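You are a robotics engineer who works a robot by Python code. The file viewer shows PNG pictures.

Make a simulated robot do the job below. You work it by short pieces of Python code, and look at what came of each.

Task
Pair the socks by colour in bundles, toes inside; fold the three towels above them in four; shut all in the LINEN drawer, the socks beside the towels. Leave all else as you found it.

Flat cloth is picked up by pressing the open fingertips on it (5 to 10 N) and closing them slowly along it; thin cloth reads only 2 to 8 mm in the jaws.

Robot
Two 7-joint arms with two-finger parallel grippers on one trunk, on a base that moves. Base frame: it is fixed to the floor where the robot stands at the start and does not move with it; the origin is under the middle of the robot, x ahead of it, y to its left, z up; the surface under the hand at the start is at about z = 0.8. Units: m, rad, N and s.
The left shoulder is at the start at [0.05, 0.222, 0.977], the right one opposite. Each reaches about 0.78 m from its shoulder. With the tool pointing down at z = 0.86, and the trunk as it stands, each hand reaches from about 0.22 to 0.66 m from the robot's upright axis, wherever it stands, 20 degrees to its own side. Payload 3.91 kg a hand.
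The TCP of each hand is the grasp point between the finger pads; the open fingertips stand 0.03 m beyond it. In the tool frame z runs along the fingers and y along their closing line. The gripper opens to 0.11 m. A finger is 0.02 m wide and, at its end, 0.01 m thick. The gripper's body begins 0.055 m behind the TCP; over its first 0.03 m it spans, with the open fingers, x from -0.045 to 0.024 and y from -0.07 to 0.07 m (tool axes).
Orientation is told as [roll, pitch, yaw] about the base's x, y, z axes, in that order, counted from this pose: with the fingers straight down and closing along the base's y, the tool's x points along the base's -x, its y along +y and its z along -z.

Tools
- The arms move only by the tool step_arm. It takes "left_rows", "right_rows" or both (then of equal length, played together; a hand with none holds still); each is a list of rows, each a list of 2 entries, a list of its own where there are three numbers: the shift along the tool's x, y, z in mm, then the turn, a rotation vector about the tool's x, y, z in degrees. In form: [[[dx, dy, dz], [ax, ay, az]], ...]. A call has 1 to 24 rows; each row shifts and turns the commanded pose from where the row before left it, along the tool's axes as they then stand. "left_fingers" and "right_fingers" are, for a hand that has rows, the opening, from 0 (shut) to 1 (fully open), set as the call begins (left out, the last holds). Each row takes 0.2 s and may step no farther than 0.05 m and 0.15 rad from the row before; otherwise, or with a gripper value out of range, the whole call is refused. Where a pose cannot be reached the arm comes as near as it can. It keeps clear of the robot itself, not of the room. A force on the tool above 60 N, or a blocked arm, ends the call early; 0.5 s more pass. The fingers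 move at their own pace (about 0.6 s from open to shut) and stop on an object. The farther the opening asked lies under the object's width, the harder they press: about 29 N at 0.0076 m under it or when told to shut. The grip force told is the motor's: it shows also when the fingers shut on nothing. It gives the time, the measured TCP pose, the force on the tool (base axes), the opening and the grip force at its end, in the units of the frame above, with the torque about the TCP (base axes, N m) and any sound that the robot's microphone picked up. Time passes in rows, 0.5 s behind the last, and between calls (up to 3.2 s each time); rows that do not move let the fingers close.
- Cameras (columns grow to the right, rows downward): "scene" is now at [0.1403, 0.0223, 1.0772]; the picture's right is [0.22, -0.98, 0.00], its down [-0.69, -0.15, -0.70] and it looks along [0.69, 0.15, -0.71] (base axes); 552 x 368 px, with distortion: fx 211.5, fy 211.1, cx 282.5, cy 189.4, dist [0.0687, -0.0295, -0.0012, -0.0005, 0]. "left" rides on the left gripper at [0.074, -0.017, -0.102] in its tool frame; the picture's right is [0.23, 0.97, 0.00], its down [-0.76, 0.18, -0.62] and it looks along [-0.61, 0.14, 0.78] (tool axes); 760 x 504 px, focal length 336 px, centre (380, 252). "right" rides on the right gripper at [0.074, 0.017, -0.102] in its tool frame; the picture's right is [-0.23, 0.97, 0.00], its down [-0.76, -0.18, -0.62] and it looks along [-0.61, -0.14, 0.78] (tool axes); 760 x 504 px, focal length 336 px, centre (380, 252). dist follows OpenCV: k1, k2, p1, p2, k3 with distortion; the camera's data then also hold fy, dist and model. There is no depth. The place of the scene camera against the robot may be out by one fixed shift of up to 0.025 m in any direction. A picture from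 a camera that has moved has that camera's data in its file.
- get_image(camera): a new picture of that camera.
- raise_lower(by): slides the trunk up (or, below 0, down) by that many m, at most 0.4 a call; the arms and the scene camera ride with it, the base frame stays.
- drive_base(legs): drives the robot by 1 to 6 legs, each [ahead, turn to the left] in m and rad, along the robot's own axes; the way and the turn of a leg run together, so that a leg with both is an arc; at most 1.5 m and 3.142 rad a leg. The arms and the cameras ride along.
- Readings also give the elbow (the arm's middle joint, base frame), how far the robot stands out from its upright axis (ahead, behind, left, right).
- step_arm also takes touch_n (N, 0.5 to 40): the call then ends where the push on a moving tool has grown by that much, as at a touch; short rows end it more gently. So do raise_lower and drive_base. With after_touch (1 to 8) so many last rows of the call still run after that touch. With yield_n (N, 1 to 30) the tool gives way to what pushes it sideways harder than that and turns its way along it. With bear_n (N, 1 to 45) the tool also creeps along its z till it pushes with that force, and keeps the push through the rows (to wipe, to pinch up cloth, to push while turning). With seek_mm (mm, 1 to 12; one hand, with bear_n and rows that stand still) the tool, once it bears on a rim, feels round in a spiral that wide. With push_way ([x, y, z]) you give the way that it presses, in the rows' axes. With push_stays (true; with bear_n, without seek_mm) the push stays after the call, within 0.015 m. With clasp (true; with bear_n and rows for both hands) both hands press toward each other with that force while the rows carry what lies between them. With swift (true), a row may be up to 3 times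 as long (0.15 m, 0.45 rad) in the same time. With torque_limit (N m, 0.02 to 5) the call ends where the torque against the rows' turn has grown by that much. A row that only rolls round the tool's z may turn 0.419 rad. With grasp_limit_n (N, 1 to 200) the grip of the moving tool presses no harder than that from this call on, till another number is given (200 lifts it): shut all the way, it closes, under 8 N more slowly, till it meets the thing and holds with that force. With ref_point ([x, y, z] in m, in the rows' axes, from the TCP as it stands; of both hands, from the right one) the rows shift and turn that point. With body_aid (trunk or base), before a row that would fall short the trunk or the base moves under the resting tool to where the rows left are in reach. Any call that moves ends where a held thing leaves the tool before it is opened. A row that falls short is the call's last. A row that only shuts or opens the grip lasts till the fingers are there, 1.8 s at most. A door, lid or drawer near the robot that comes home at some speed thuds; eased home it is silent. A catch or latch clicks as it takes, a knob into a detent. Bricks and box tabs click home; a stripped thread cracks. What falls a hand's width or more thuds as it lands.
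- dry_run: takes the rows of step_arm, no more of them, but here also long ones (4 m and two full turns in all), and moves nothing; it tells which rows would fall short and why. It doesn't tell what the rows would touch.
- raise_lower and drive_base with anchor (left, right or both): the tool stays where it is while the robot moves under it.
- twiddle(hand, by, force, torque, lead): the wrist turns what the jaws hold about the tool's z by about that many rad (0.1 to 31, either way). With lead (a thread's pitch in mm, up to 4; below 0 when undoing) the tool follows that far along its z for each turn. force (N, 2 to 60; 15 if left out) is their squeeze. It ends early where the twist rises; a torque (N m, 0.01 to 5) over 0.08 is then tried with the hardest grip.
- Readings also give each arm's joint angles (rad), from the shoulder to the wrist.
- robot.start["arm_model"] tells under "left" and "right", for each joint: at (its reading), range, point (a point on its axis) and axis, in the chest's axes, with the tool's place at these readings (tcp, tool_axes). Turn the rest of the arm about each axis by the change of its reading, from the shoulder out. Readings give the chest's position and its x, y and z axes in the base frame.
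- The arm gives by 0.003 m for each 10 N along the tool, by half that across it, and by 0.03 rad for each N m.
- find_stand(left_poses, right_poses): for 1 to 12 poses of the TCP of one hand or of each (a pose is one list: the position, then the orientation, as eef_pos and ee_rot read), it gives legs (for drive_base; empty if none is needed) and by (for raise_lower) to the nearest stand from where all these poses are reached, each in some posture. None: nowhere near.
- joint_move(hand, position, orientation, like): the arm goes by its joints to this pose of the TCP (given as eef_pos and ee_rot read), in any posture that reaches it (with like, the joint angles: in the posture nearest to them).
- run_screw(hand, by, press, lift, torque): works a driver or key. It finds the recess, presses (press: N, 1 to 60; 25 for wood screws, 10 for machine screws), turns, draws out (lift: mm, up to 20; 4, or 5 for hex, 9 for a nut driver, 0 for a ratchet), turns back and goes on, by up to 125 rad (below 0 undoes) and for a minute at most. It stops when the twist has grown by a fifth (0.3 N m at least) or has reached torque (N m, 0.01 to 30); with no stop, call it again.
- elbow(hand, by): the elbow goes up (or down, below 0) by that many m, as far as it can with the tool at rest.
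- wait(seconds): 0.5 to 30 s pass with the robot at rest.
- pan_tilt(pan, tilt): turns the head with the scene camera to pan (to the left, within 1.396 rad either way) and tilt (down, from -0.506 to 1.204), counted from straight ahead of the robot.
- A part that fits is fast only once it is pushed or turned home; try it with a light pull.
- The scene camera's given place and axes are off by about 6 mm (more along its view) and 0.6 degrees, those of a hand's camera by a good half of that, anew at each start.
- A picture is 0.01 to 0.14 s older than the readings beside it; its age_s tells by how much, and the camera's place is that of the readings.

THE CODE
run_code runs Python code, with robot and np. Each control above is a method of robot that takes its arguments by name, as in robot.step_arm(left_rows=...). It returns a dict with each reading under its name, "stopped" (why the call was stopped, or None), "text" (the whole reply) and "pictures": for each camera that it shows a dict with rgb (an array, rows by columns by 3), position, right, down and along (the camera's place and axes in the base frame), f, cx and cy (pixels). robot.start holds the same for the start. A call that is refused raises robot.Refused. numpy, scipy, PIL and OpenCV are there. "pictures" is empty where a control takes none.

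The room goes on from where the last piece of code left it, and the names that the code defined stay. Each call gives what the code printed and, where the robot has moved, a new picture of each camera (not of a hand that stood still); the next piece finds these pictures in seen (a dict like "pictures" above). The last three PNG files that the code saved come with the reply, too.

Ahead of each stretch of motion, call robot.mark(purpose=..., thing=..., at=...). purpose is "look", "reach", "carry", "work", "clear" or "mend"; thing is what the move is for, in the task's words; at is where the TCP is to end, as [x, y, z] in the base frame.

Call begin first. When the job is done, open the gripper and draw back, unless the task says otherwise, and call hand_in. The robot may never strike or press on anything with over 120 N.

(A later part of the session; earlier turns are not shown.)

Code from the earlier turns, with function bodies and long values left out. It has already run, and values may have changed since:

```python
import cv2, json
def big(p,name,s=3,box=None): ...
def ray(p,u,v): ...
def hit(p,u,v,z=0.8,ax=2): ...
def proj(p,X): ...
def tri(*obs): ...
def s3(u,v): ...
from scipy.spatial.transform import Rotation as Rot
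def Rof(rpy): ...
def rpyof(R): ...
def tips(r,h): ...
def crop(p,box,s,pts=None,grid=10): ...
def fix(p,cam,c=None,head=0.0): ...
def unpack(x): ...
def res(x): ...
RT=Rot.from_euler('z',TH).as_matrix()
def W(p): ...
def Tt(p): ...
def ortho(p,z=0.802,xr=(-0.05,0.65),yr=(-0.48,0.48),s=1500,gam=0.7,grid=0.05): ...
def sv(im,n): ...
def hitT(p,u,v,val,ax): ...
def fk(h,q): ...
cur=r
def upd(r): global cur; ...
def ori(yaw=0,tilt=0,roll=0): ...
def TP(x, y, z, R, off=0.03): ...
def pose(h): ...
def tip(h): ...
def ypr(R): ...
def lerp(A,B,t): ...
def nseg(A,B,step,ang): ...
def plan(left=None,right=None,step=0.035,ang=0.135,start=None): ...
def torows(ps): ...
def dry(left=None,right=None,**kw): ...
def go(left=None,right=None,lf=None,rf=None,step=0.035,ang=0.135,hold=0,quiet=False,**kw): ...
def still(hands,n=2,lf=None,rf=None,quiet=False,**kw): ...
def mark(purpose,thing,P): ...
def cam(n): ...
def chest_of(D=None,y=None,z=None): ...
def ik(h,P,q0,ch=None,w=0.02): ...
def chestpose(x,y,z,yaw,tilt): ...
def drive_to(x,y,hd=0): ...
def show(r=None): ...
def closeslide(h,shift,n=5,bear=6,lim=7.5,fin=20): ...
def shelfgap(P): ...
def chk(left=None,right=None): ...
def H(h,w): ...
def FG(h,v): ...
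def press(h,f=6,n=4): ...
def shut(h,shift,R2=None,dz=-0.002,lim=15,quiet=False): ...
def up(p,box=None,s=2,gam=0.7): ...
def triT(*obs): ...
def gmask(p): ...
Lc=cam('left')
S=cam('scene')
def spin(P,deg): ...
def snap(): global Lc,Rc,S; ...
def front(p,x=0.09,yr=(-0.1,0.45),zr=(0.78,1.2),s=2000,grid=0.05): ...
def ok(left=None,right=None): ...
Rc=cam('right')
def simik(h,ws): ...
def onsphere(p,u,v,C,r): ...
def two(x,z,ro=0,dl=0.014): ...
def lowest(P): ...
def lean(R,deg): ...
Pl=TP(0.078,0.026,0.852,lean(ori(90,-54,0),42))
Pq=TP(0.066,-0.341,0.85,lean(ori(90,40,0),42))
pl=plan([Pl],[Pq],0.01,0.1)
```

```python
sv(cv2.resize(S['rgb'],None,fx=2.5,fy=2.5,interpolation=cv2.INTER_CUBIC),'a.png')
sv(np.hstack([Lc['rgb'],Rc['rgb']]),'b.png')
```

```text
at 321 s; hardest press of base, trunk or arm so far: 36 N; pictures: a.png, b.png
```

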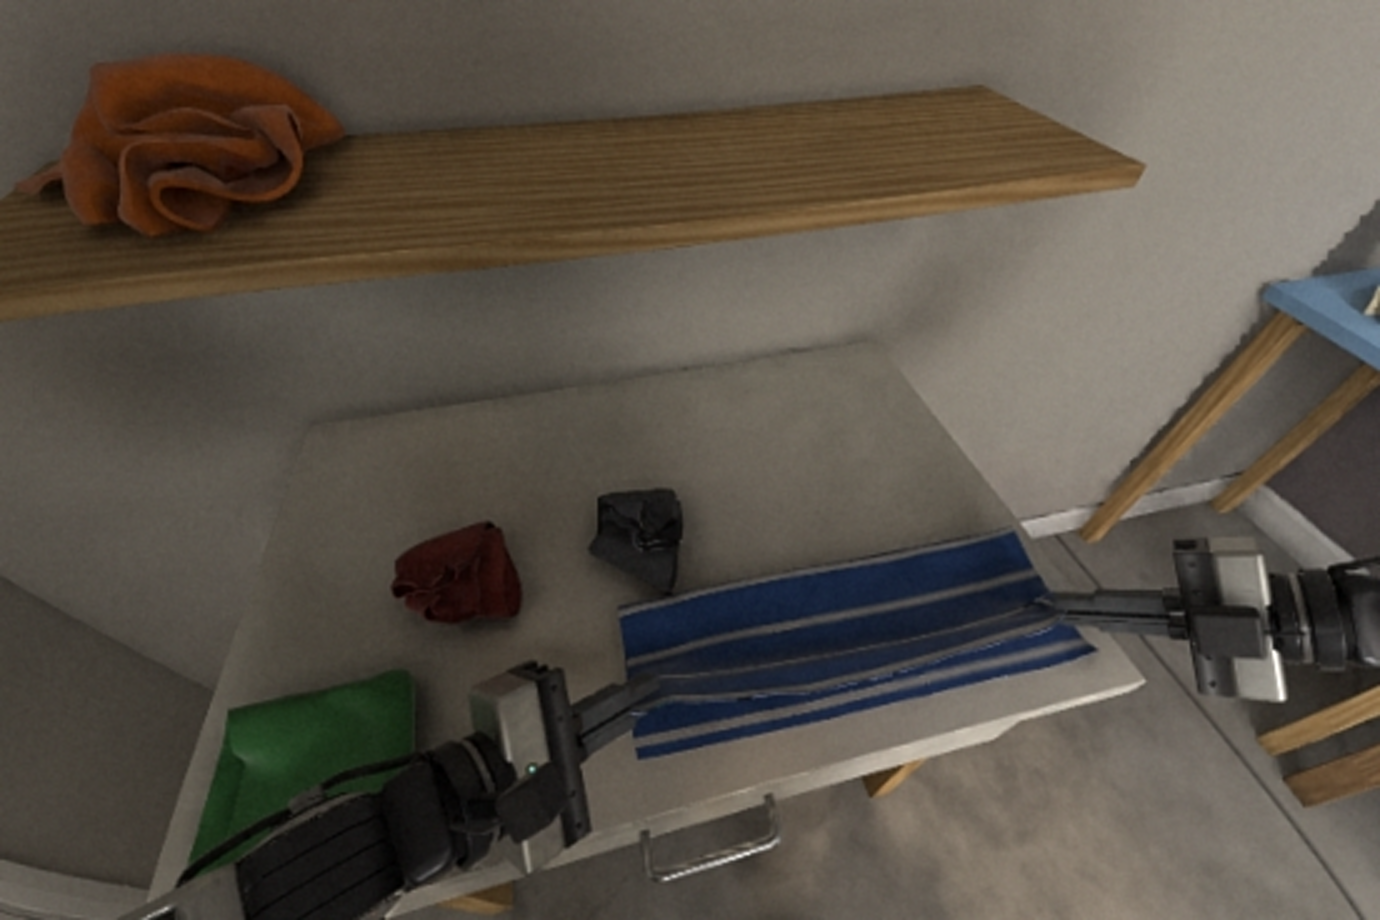

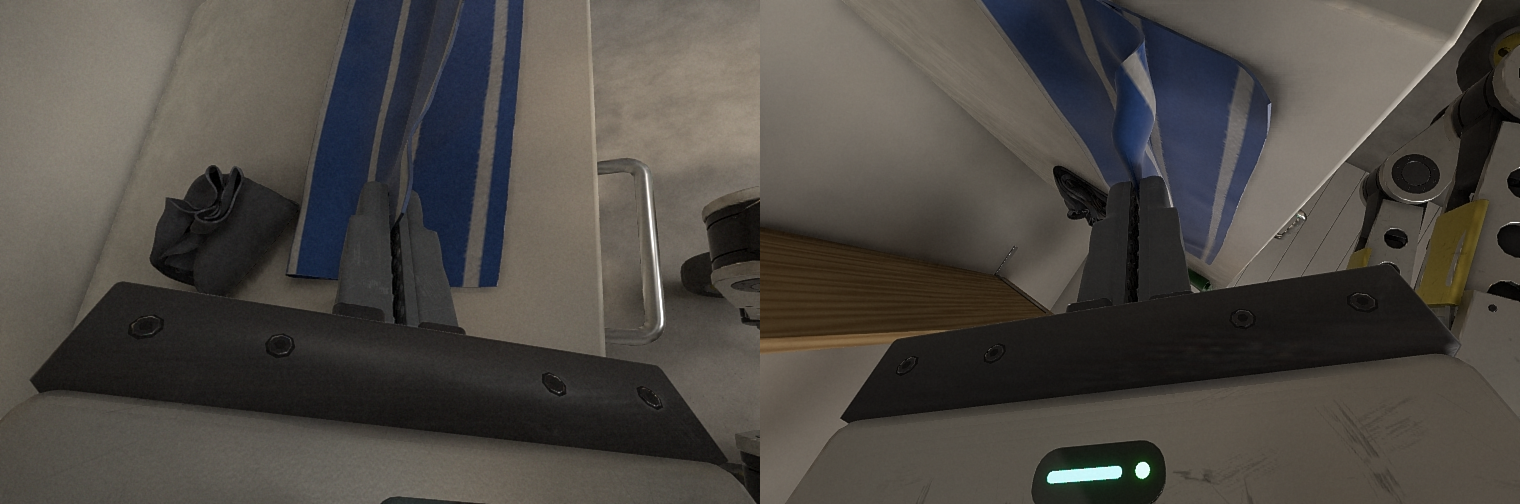

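```python
sv(ortho(S,0.803,(-0.05,0.3),(-0.45,0.15),2000,0.6,0.05),'a.png')
sv(ortho(Lc,0.803,(-0.02,0.25),(-0.25,0.1),3000,0.6,0.02),'b.png')
sv(ortho(Rc,0.803,(-0.02,0.25),(-0.45,-0.1),3000,0.6,0.02),'c.png')
```

```text
at 321 s; hardest press of base, trunk or arm so far: 36 N; pictures: a.png, b.png, c.png
```

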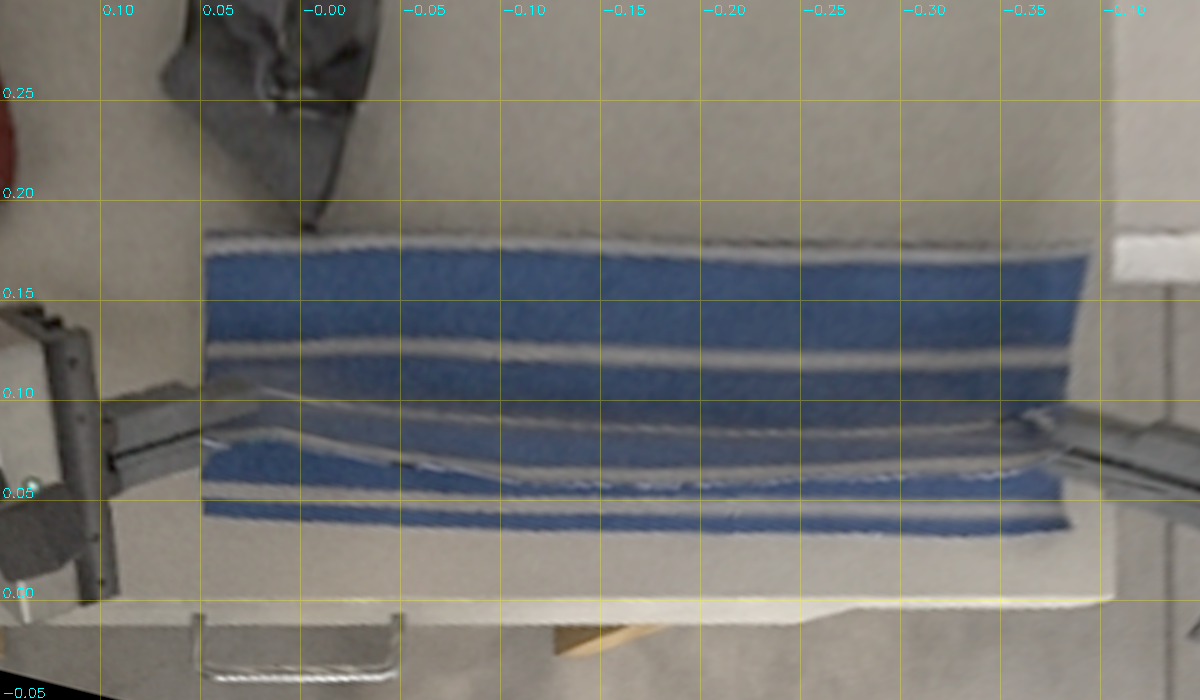

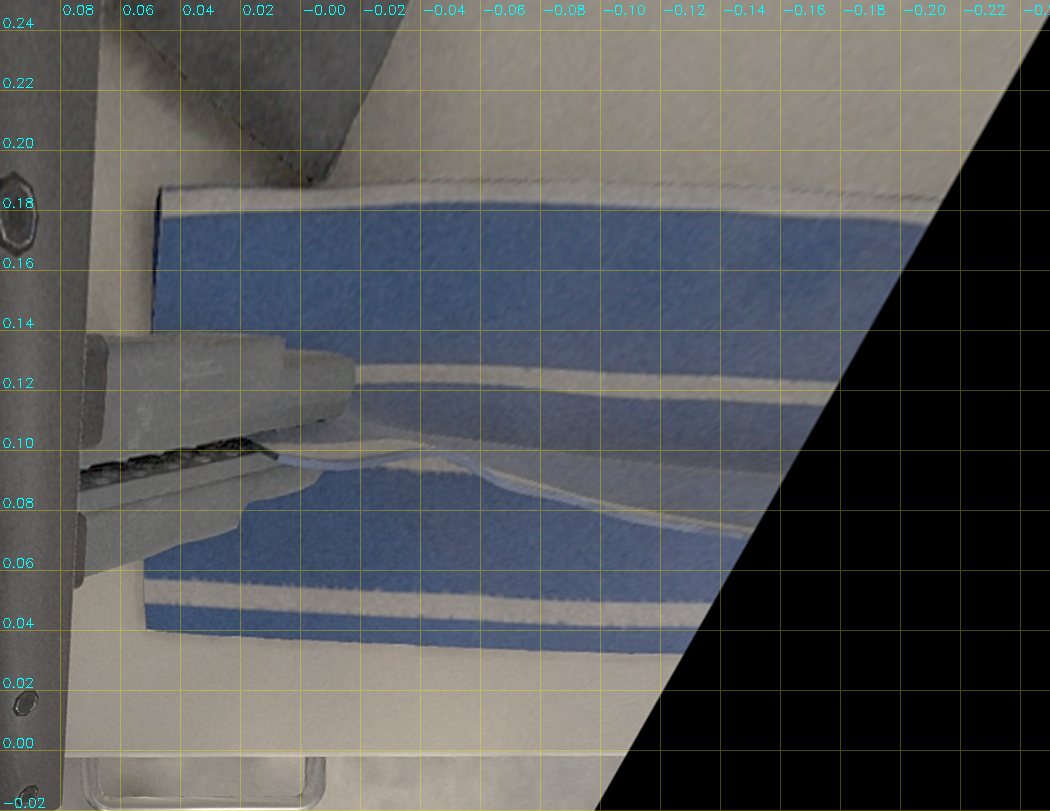

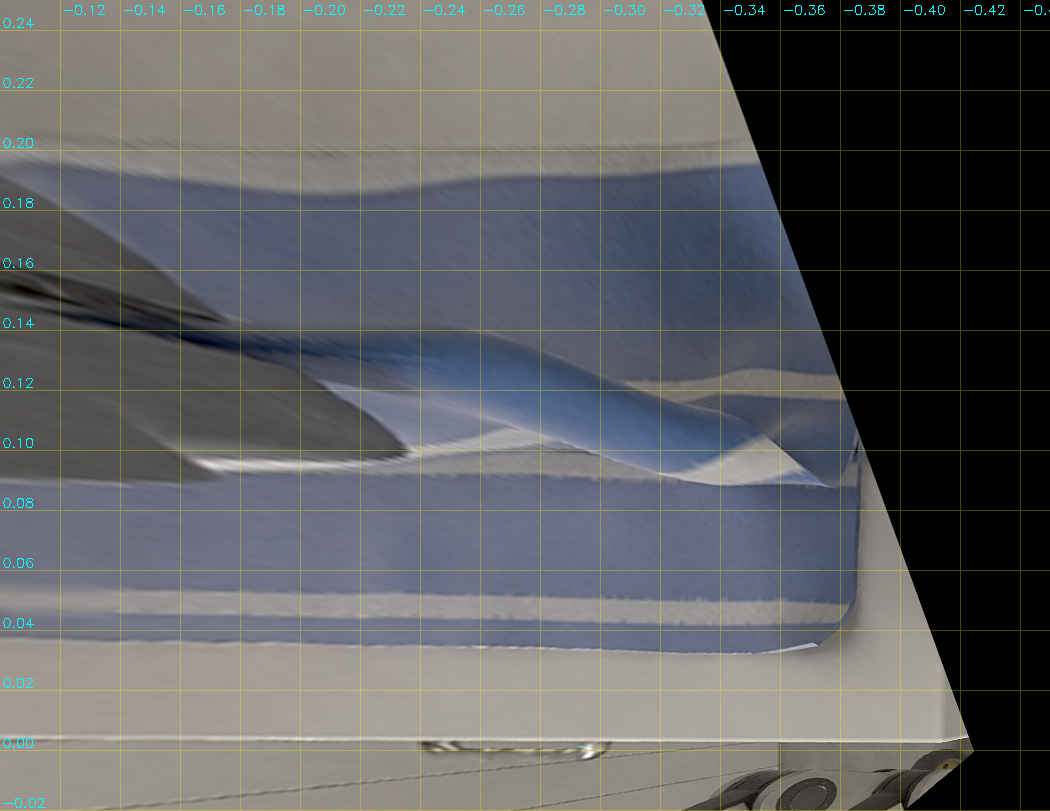

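```python
for tl,ln,z in [(-54,42,0.84),(-45,42,0.83),(-45,35,0.825),(-40,40,0.825),(-40,40,0.82),(-35,42,0.82),(-35,48,0.82)]:
    R=lean(ori(90,tl,0),ln);P=TP(0.066,0.026,z,R);print(tl,ln,z,lowest(P),np.round(RT.T@R[:,2],2),np.round(RT.T@R[:,1],2))
for tl,ln,z in [(40,42,0.83),(40,42,0.82),(35,48,0.82)]:
    R=lean(ori(90,tl,0),ln);P=TP(0.055,-0.341,z,R);print(tl,ln,z,lowest(P))
RL=lean(ori(90,-42,0),42);RR=lean(ori(90,40,0),42)
L1=TP(0.066,0.026,0.826,RL);R1=TP(0.055,-0.341,0.824,RR)
ok([L1],[R1]);simik('left',[L1]);simik('right',[R1])
```

```text
-54 42 0.84 0.8 [ 0.39 -0.81 -0.44] [-0.74  0.   -0.67]
-45 42 0.83 0.811 [ 0.47 -0.71 -0.53] [-0.74  0.   -0.67]
-45 35 0.825 0.814 [ 0.41 -0.71 -0.58] [-0.82  0.   -0.57]
-40 40 0.825 0.814 [ 0.49 -0.64 -0.59] [-0.77  0.   -0.64]
-40 40 0.82 0.809 [ 0.49 -0.64 -0.59] [-0.77  0.   -0.64]
-35 42 0.82 0.812 [ 0.55 -0.57 -0.61] [-0.74  0.   -0.67]
-35 48 0.82 0.805 [ 0.61 -0.57 -0.55] [-0.67  0.   -0.74]
40 42 0.83 0.847
40 42 0.82 0.837
35 48 0.82 0.835
shelf gap {'left': np.float64(0.275), 'right': np.float64(0.287)} DRY every row is in reach
left q [ 0.04  0.66 -1.1   2.1  -0.03 -0.57  2.63] maxerr 0.0 elb [-0.16  0.43  0.98] wrist [-0.04  0.17  0.95] wrist zmin 0.947
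right q [ 1.4   1.61 -2.54  1.64  0.33  0.7  -0.47] maxerr 0.0001 elb [-0.18 -0.48  1.21] wrist [-0.06 -0.48  0.95] wrist zmin 0.949
at 321 s; hardest press of base, trunk or arm so far: 36 N; pictures: scene
```

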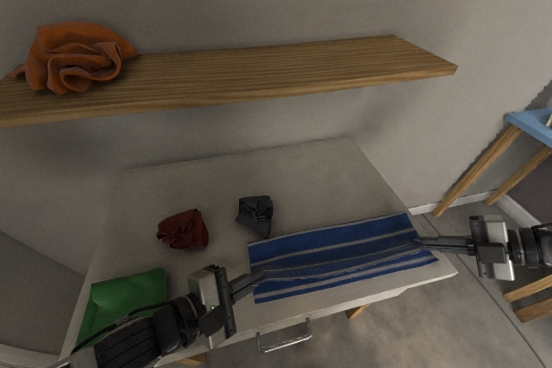

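```python
mark('work','blue towel',L1)
go([L1],[R1],step=0.012,quiet=True)
L2=TP(0.060,0.066,0.832,RL);R2=TP(0.048,-0.398,0.826,RR)
L3=TP(0.055,0.085,0.875,RL);R3=TP(0.045,-0.415,0.87,RR)
ok([L2,L3],[R2,R3])
mark('clear','blue towel',L3)
still(['left','right'],2,lf=0.2,rf=0.2,grasp_limit_n=200,quiet=True)
go([L2,L3],[R2,R3],step=[0.014,0.03])
snap();sv(ortho(S,0.803,(-0.05,0.3),(-0.45,0.15),2000,0.6,0.05),'a.png')
```

```text
shelf gap {'left': np.float64(0.28), 'right': np.float64(0.294)} DRY every row is in reach
rows 7
t 324.4 stopped: None
  left tip [0.0541 0.0849 0.8745] ypr [ 59.2 -30.1 -50.2] F [1.2, 2.0, 0.0] w 0.0218 g 0.1 q [-0.04, 0.91, -0.96, 2.33, 0.1, -0.56, 2.61] elb [-0.18  0.49  1.03]
  right tip [ 0.0444 -0.4152  0.8699] ypr [119.3  28.5 -49.5] F [-0.5, 0.4, 0.1] w 0.0226 g 0.0 q [1.19, 1.75, -2.19, 1.5, 0.07, 0.92, -0.21] elb [-0.21 -0.48  1.23]
at 324 s; hardest press of base, trunk or arm so far: 36 N; pictures: scene, right, left, a.png
```

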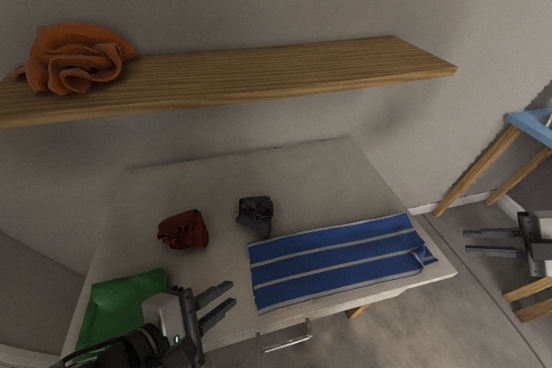

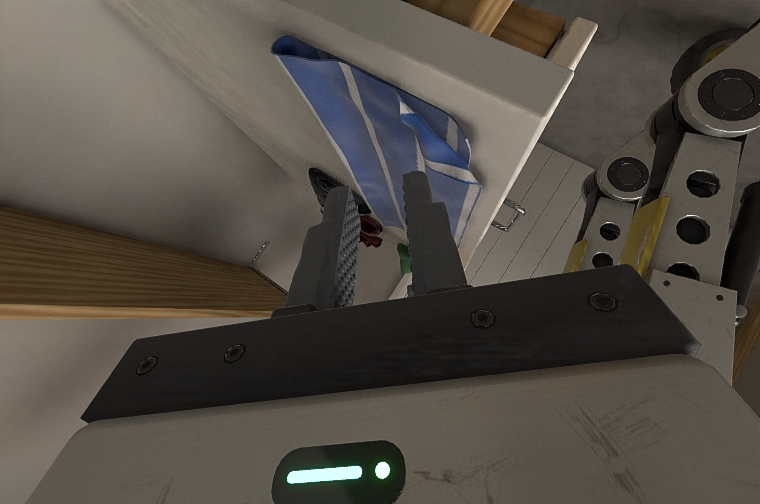

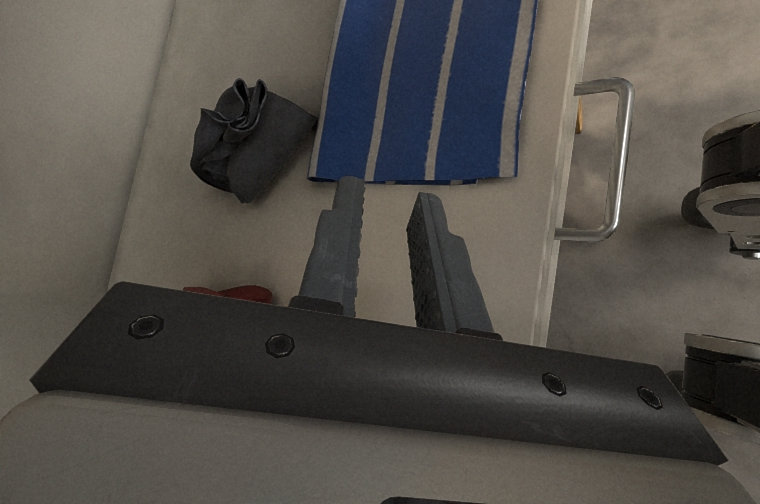

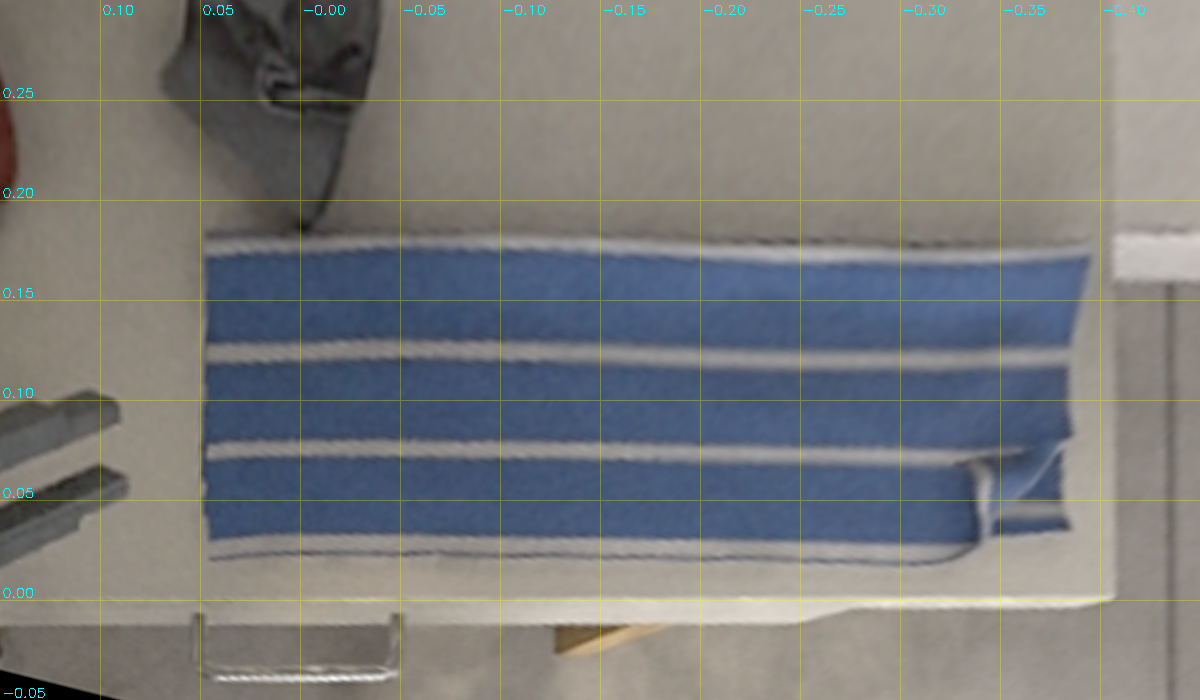

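```python
sv(crop(Rc,(340,60,500,240),6,None,10),'a.png')
sv(crop(S,(385,225,445,285),16,None,5),'b.png')
```

```text
at 324 s; hardest press of base, trunk or arm so far: 36 N; pictures: a.png, b.png
```

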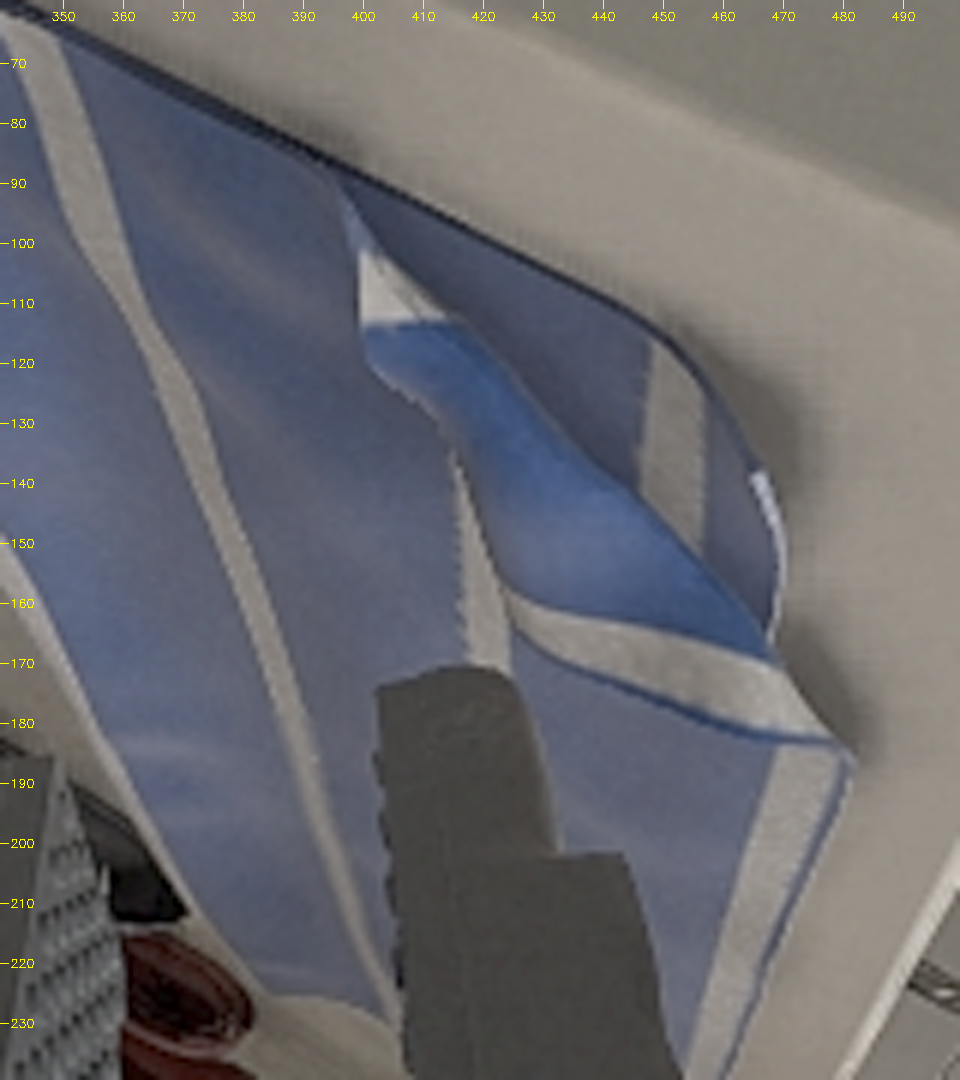

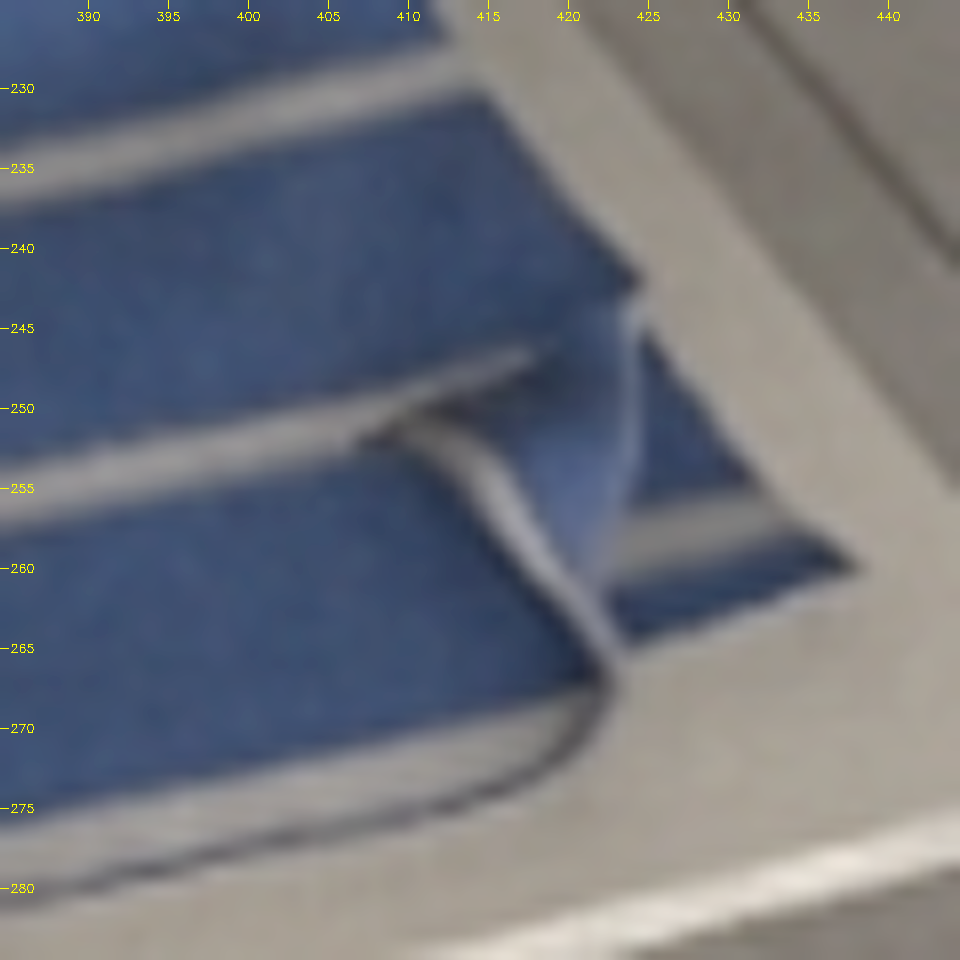

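```python
print(triT((S,414,252.5),(Rc,428,163)),triT((S,417,257),(Rc,450,170)),triT((S,421,262.5),(Rc,470,177)))
print(hitT(S,407,252,0.804,2),hitT(Rc,422,158,0.804,2),hitT(Rc,482,186,0.806,2),hitT(Rc,397,92,0.804,2))
for u,v in[(425,160),(435,167),(450,172),(465,177),(478,182)]:
    print((u,v),[np.round(hitT(Rc,u,v,z,2),3)[:2] for z in(0.805,0.815,0.825)])
for u,v in[(408,252),(412,251.5),(415,254),(418,258.5),(421,262.5),(423,267)]:
    print((u,v),[np.round(hitT(S,u,v,z,2),3)[:2] for z in(0.805,0.815,0.825)])
```

```text
(array([ 0.0591, -0.3347,  0.8138]), [array([0.2, 0.7]), array([-2.2, -0.4])]) (array([ 0.0457, -0.3351,  0.8118]), [array([0.8, 2. ]), array([-6.2, -1.3])]) (array([ 0.0318, -0.3367,  0.8103]), [array([1.1, 2.3]), array([-7.4, -1.8])])
[ 0.0685 -0.3272  0.804 ] [ 0.0697 -0.3137  0.804 ] [ 0.018  -0.3249  0.806 ] [ 0.0822 -0.3854  0.804 ]
(425, 160) [array([ 0.066, -0.316]), array([ 0.059, -0.342]), array([ 0.051, -0.368])]
(435, 167) [array([ 0.057, -0.312]), array([ 0.051, -0.339]), array([ 0.044, -0.365])]
(450, 172) [array([ 0.044, -0.318]), array([ 0.039, -0.343]), array([ 0.034, -0.369])]
(465, 177) [array([ 0.032, -0.323]), array([ 0.028, -0.348]), array([ 0.024, -0.373])]
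(478, 182) [array([ 0.022, -0.325]), array([ 0.019, -0.35 ]), array([ 0.016, -0.375])]
(408, 252) [array([ 0.068, -0.329]), array([ 0.065, -0.322]), array([ 0.062, -0.315])]
(412, 251.5) [array([ 0.067, -0.339]), array([ 0.064, -0.332]), array([ 0.061, -0.324])]
(415, 254) [array([ 0.06 , -0.342]), array([ 0.057, -0.334]), array([ 0.054, -0.327])]
(418, 258.5) [array([ 0.048, -0.341]), array([ 0.046, -0.334]), array([ 0.043, -0.327])]
(421, 262.5) [array([ 0.038, -0.342]), array([ 0.036, -0.334]), array([ 0.033, -0.327])]
(423, 267) [array([ 0.028, -0.339]), array([ 0.026, -0.332]), array([ 0.024, -0.325])]
at 324 s; hardest press of base, trunk or arm so far: 36 N; pictures: none, as the robot has not moved
```

```python
RB=ori(170,0,0)
Rw=[TP(0.052,-0.33,0.875,ori(150,10,-10)),TP(0.053,-0.305,0.835,RB),TP(0.053,-0.305,0.8065,RB),TP(0.047,-0.35,0.8068,RB),TP(0.034,-0.398,0.811,RB),TP(0.04,-0.40,0.86,RB)]
simik('right',Rw);chk(None,Rw)
LS=ori(10,25,0)
Lw=[TP(0.10,0.2,1.02,ori(35,10,-20)),TP(0.2,0.33,1.22,LS)]
simik('left',Lw);chk(Lw,None)
print(cur.keys())
```

```text
right q [ 0.94  1.69 -1.55  2.03 -1.79  1.    0.59] maxerr 0.0001 elb [-0.19 -0.48  1.24] wrist [ 0.04 -0.4   1.08] wrist zmin 1.007
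shelf gap {'right': np.float64(0.191)} DRY every row is in reach
left q [ 1.92  1.09 -1.29  1.99  1.58 -1.83  1.04] maxerr 0.0302 elb [-0.04  0.52  1.29] wrist [0.11 0.31 1.42] wrist zmin 1.02
shelf gap {'left': np.float64(0.14)} DRY left hand would fall short: row 1, 2 (row 1: joint 4 at its end (1 is at the shoulder); short by 0.129 m and 0.663 rad; another posture of the arm reaches the last pose; with body_aid the robot looks for a place from which the rows are in reach)
dict_keys(['stopped', 'text', 'time', 'left_eef_pos', 'left_ee_rot', 'left_ft_force', 'left_moment', 'left_gripper_width', 'left_grip_force', 'left_joint angles', 'left_elbow', 'right_eef_pos', 'right_ee_rot', 'right_ft_force', 'right_moment', 'right_gripper_width', 'right_grip_force', 'right_joint angles', 'right_elbow', "left joints allow a turn about the tool's z of", "right joints allow a turn about the tool's z of", 'trunk travel left (down, up)', 'robot x, y, heading', 'stands out', 'chest position', 'chest axes', 'head pan, tilt', 'hardest press of base, trunk or arm so far', 'stops so far', 'pictures'])
at 324 s; hardest press of base, trunk or arm so far: 36 N; pictures: scene
```

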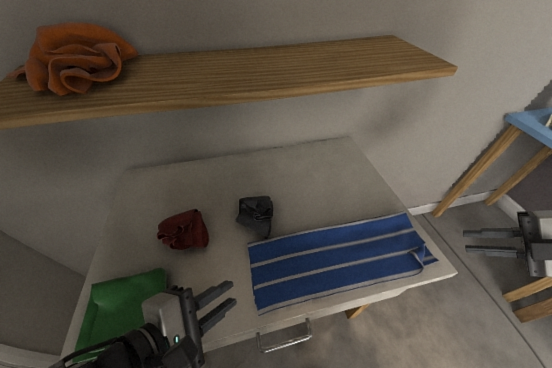

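```python
LS=ori(10,40,0)
Lw=[TP(0.19,0.19,0.93,ori(40,10,-25)),TP(0.25,0.32,1.06,ori(20,30,-10)),TP(0.27,0.36,1.21,LS)]
simik('left',Lw);chk(Lw,None)
print(cur['chest position'])
```

```text
left q [ 1.49  1.08 -0.92  1.98  1.16 -1.72  0.89] maxerr 0.0001 elb [-0.03  0.52  1.23] wrist [0.13 0.34 1.38] wrist zmin 1.012
shelf gap {'left': np.float64(0.048)} DRY every row is in reach
[0.2849, 0.2154, 1.2287]
at 324 s; hardest press of base, trunk or arm so far: 36 N; pictures: scene
```

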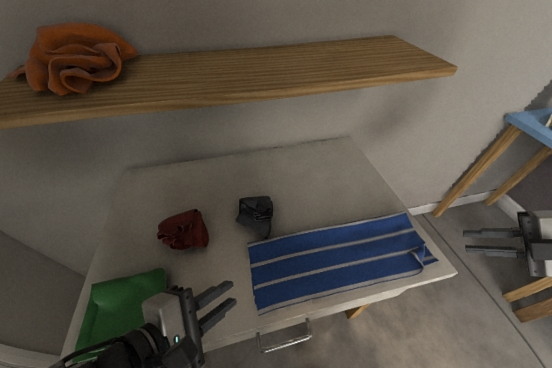

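```python
mark('reach','blue towel',Rw[2])
ok(Lw,Rw[:2]+[TP(0.053,-0.305,0.812,RB)])
go(Lw,Rw[:2]+[TP(0.053,-0.305,0.812,RB)],lf=0.45,rf=0,step=0.04,quiet=True)
mark('work','blue towel',Rw[4])
go(None,Rw[2:],step=[0.006,0.012,0.014,0.03])
snap();sv(ortho(S,0.803,(-0.05,0.3),(-0.45,0.15),2000,0.6,0.05),'a.png')
```

```text
shelf gap {'left': np.float64(0.048), 'right': np.float64(0.191)} DRY every row is in reach
rows 12
t 330.9 stopped: None
  left tip [0.2688 0.3582 1.2127] ypr [ 9.7 40.6  0. ] F [2.8, -0.2, 1.2] w 0.05 g 0.1 q [1.49, 1.08, -0.91, 1.99, 1.16, -1.72, 0.89] elb [-0.03  0.52  1.23]
  right tip [ 0.0399 -0.3996  0.8608] ypr [169.9  -0.1   0.1] F [0.1, 1.0, -0.7] w 0.0 g 20.3 q [0.87, 1.7, -1.47, 2.04, -1.79, 1.0, 0.59] elb [-0.19 -0.48  1.24]
at 331 s; hardest press of base, trunk or arm so far: 36 N; pictures: scene, right, left, a.png
```

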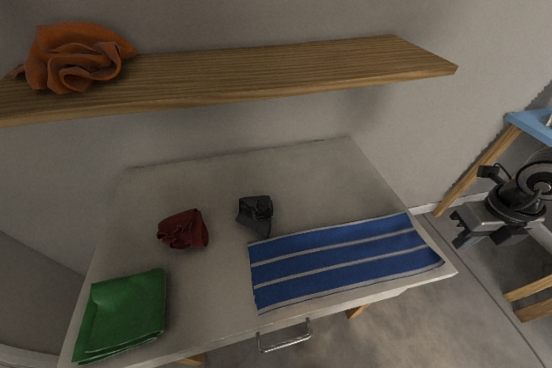

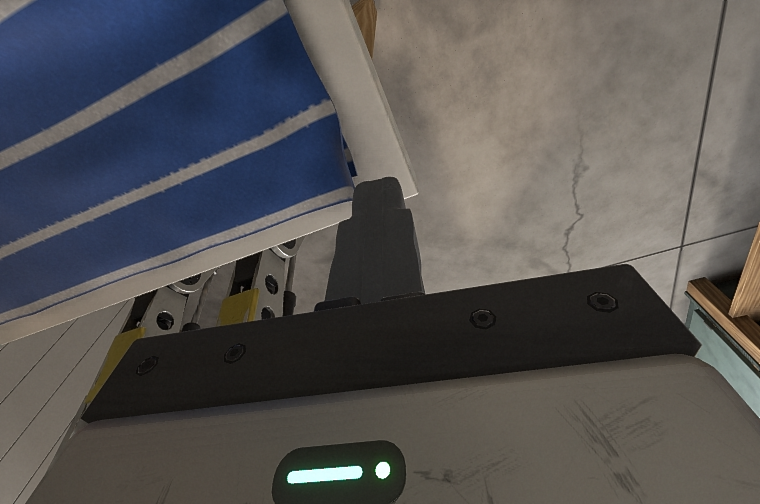

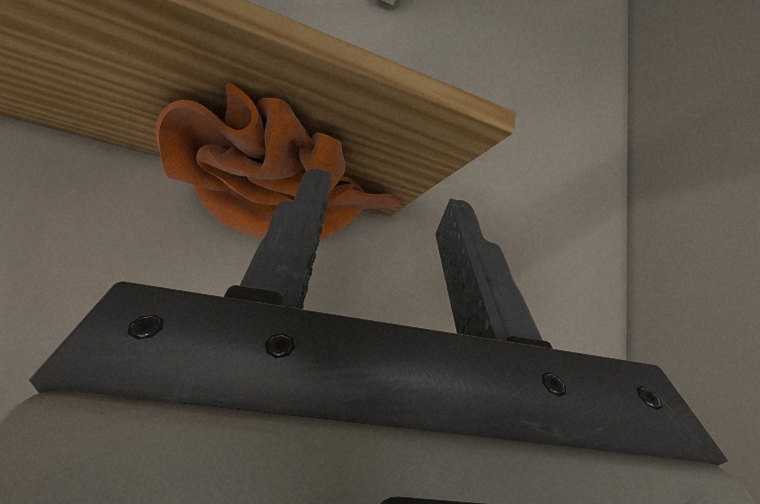

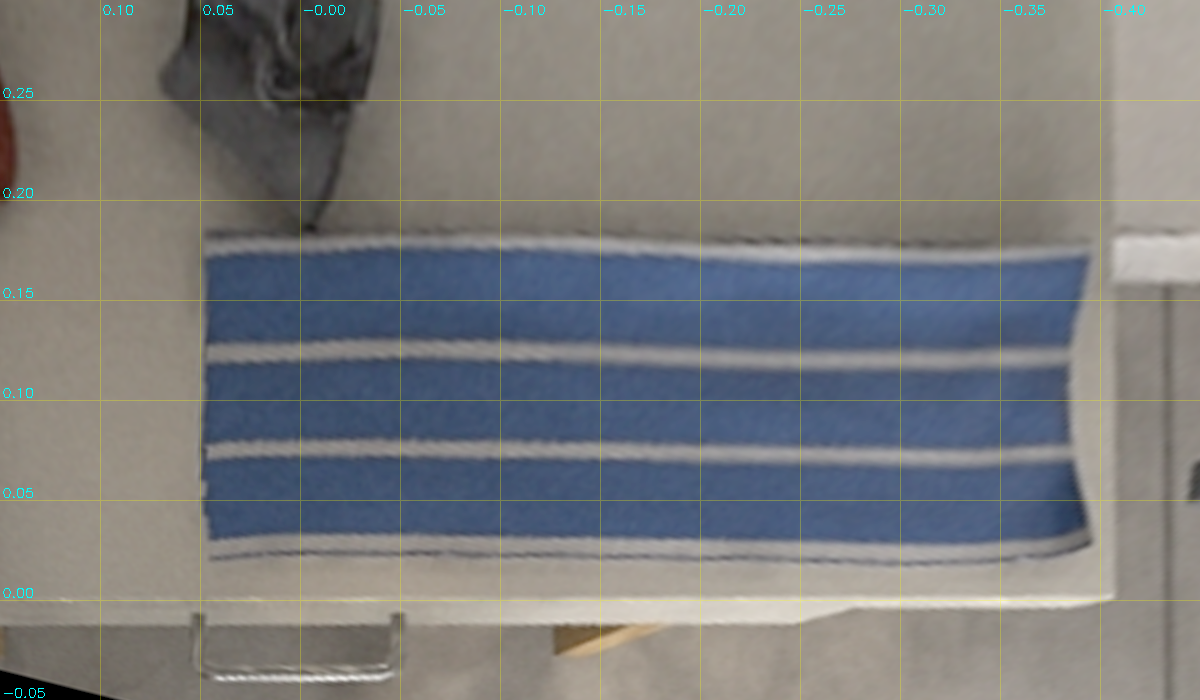

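```python
RP=ori(180,0,2)
xg=0.105
W1=[TP(0.08,-0.2,0.88,ori(175,0,0)),TP(xg,0.02,0.85,RP),TP(xg,0.030,0.815,RP)]
arc=[TP(xg,-0.012,0.85,ori(180,0,4)),TP(xg,-0.08,0.92,ori(180,0,0)),TP(xg,-0.15,0.965,ori(180,0,-8)),TP(xg,-0.22,0.955,ori(180,0,-18)),TP(xg,-0.29,0.905,ori(180,0,-30)),TP(xg,-0.338,0.855,ori(180,0,-38)),TP(xg,-0.358,0.82,ori(180,0,-42)),TP(xg,-0.40,0.85,ori(180,0,-42))]
simik('right',W1);simik('right',W1+arc);ok(None,W1+[TP(xg,0.03,0.803,RP)]+arc)
mark('reach','blue towel',TP(xg,0.030,0.803,RP))
go(None,W1,rf=0.455,step=[0.045,0.045,0.02])
snap();sv(ortho(Rc,0.802,(0.0,0.22),(-0.08,0.14),4000,0.6,0.02),'a.png')
```

```text
right q [ 0.95  0.3  -1.54  1.75 -2.18  1.56  1.47] maxerr 0.0 elb [ 0.06 -0.25  1.06] wrist [0.1  0.04 1.03] wrist zmin 1.035
right q [ 0.7   1.38 -1.28  1.17 -0.74  1.29 -0.58] maxerr 0.0 elb [-0.12 -0.47  1.17] wrist [ 0.1  -0.55  1.01] wrist zmin 0.984
shelf gap {'right': np.float64(0.106)} DRY every row is in reach
rows 12
t 333.8 stopped: None
  left tip [0.2688 0.3582 1.2128] ypr [ 9.7 40.6  0. ] F [2.1, 0.7, 1.5] w 0.05 g 0.0 q [1.49, 1.08, -0.91, 1.99, 1.16, -1.72, 0.89] elb [-0.03  0.52  1.23]
  right tip [0.1037 0.0301 0.8139] ypr [-179.5    0.3    2.1] F [0.8, -0.2, -1.0] w 0.05 g 0.1 q [0.96, 0.3, -1.56, 1.75, -2.17, 1.55, 1.47] elb [ 0.06 -0.25  1.06]
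at 334 s; hardest press of base, trunk or arm so far: 36 N; pictures: scene, right, a.png
```

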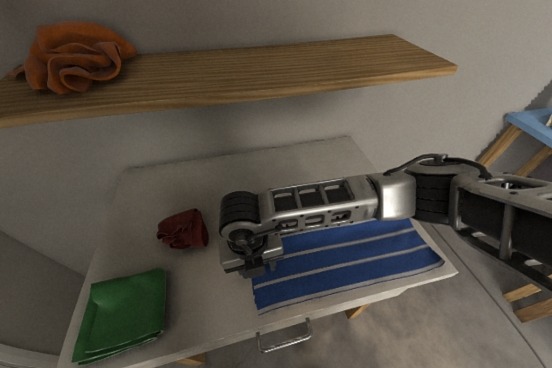

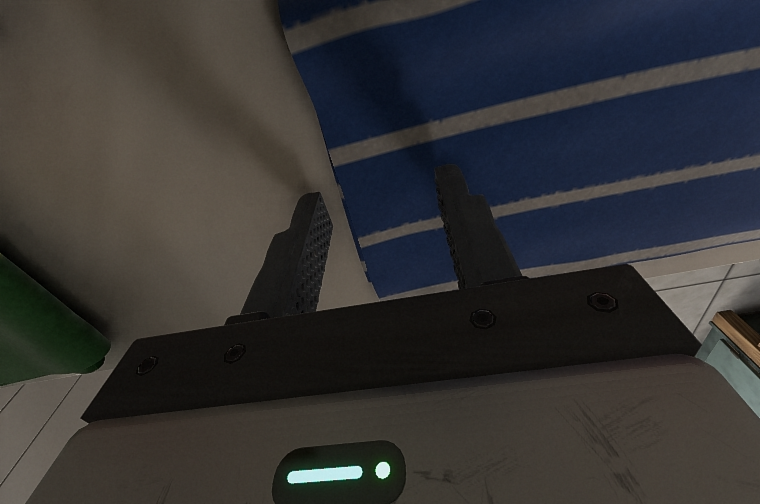

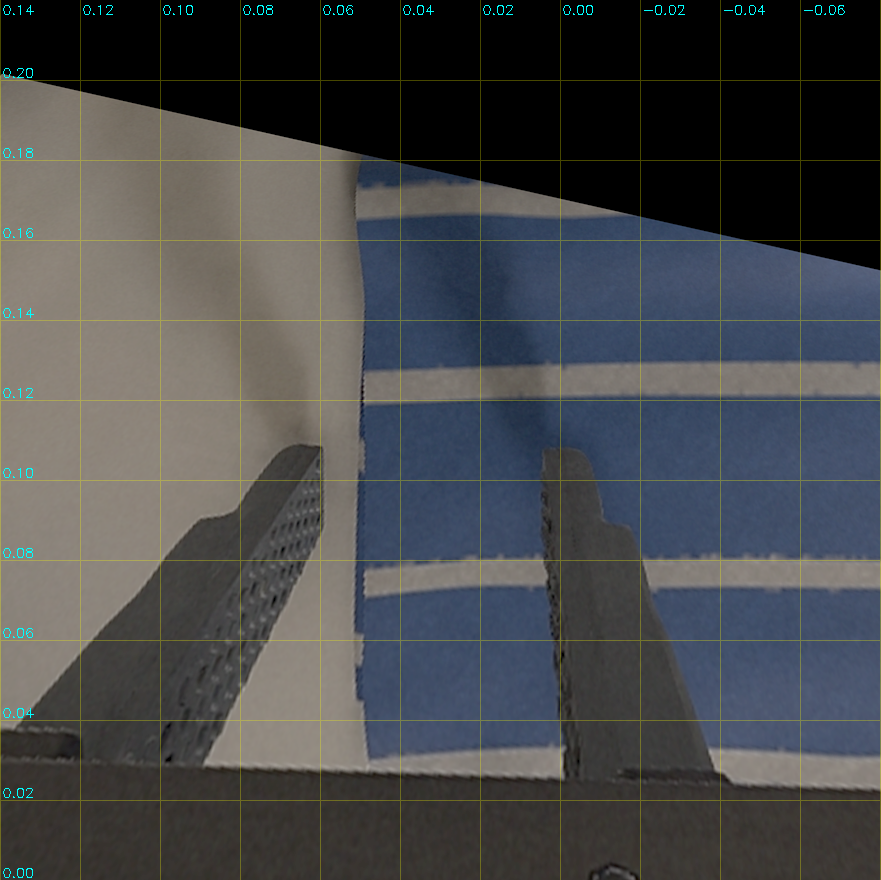

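```python
go(None,[TP(xg,0.032,0.8035,RP)],step=0.006,quiet=True)
still(['right'],3,bear_n=7)
mark('work','blue towel',TP(xg,0.02,0.802,RP))
shut('right',[0,-0.012],dz=-0.0005,lim=20)
snap()
```

```text
t 335.3 stopped: None
  left tip [0.2684 0.3577 1.2131] ypr [ 9.5 40.6  0. ] F [2.4, 0.7, 1.4] w 0.05 g 0.0 q [1.49, 1.08, -0.91, 1.99, 1.16, -1.72, 0.89] elb [-0.03  0.52  1.23]
  right tip [0.1055 0.0318 0.8017] ypr [179.9  -0.3   2. ] F [-0.2, -3.1, 9.4] w 0.0496 g 0.0 q [0.95, 0.29, -1.57, 1.72, -2.2, 1.52, 1.47] elb [ 0.06 -0.24  1.06]
rows 12
t 337.8 stopped: None
  left tip [0.2685 0.3583 1.2128] ypr [ 9.7 40.6  0. ] F [2.3, 1.0, 1.6] w 0.05 g 0.1 q [1.49, 1.08, -0.91, 1.99, 1.16, -1.72, 0.89] elb [-0.03  0.52  1.23]
  right tip [0.1057 0.0223 0.8021] ypr [179.9  -0.6   1.5] F [2.3, 3.7, 7.8] w 0.0063 g 20.0 q [0.95, 0.33, -1.57, 1.75, -2.2, 1.51, 1.46] elb [ 0.06 -0.25  1.06]
at 338 s; hardest press of base, trunk or arm so far: 36 N; pictures: scene, right
```

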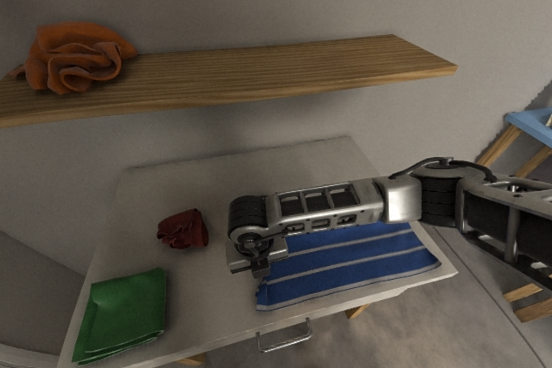

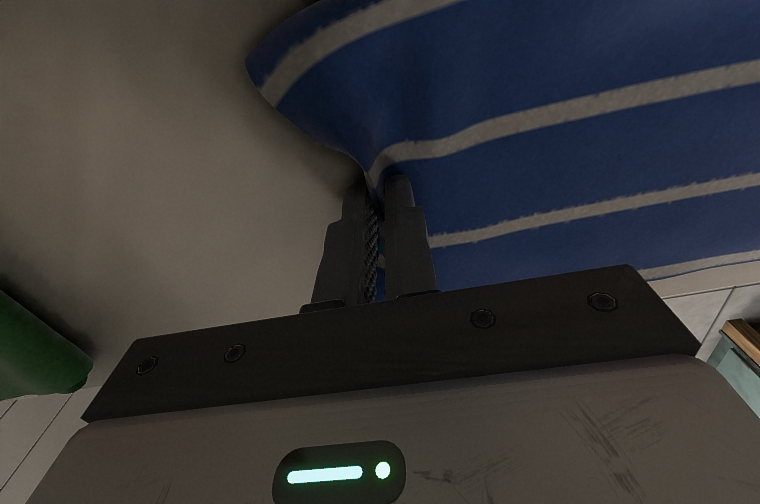

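```python
mark('work','blue towel',arc[6])
go(None,arc[:4],step=0.022,grasp_limit_n=200)
snap();sv(crop(S,(260,130,480,320),5,None,10),'a.png')
```

```text
rows 16
t 341.5 stopped: None
  left tip [0.2688 0.3583 1.2127] ypr [ 9.7 40.6  0. ] F [2.4, 1.0, 1.8] w 0.05 g 0.0 q [1.49, 1.08, -0.91, 1.99, 1.16, -1.72, 0.89] elb [-0.03  0.52  1.23]
  right tip [ 0.1046 -0.2215  0.9524] ypr [179.7   0.4 -17.6] F [0.9, 0.9, 0.1] w 0.0059 g 18.3 q [0.97, 1.41, -1.16, 2.16, -1.52, 1.26, 0.71] elb [-0.12 -0.47  1.2 ]
at 342 s; hardest press of base, trunk or arm so far: 36 N; pictures: scene, right, a.png
```

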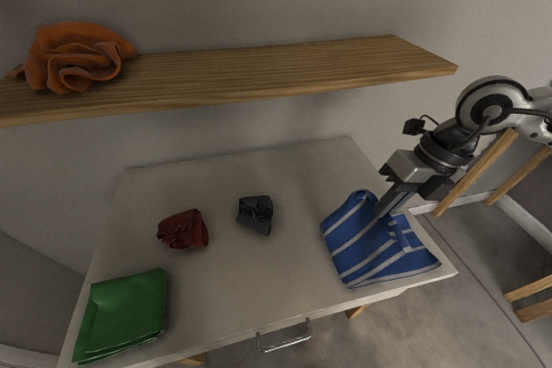

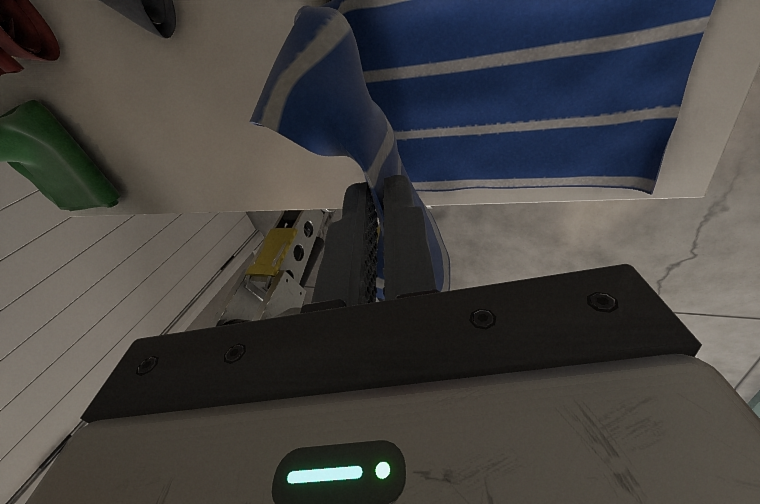

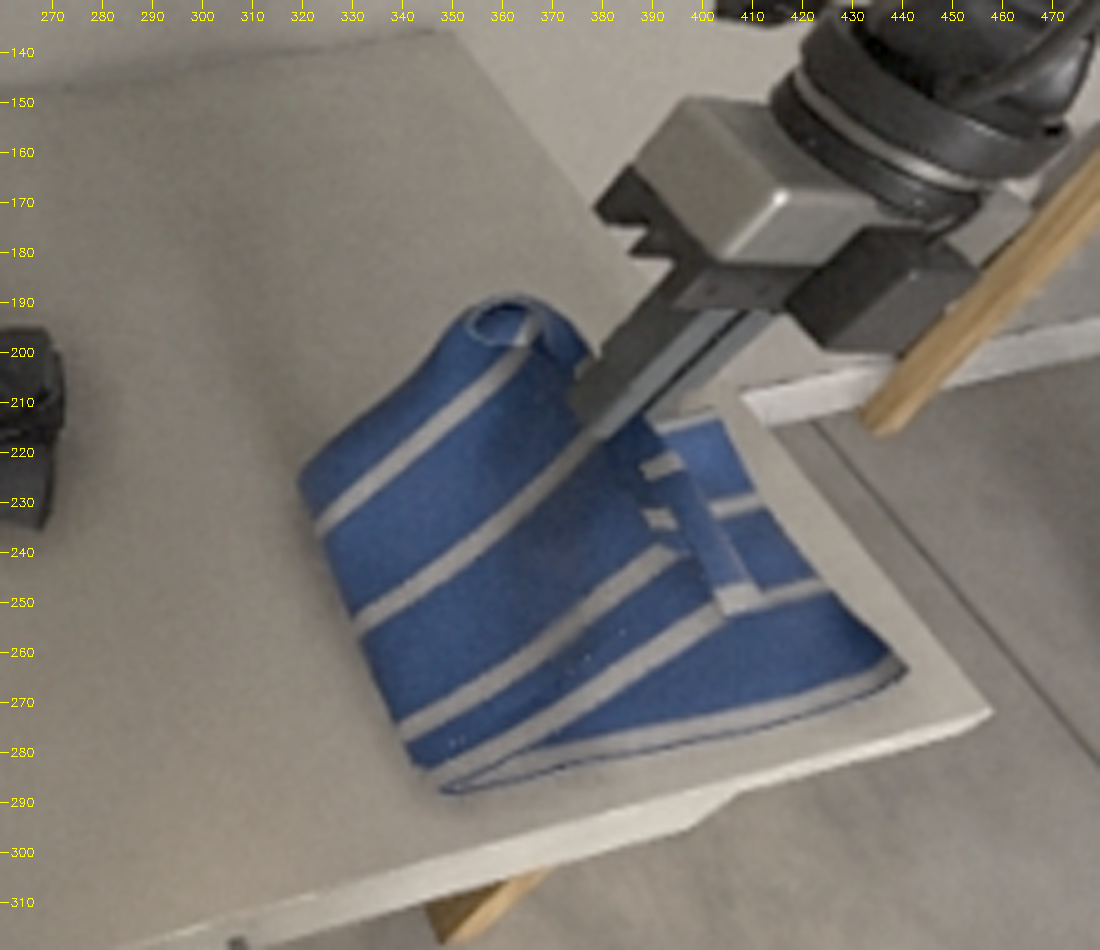

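```python
sv(ortho(Rc,0.803,(0.0,0.22),(-0.42,-0.1),3000,0.6,0.02),'a.png')
sv(ortho(S,0.803,(0.0,0.22),(-0.42,-0.1),3000,0.6,0.02),'b.png')
```

```text
at 342 s; hardest press of base, trunk or arm so far: 36 N; pictures: a.png, b.png
```

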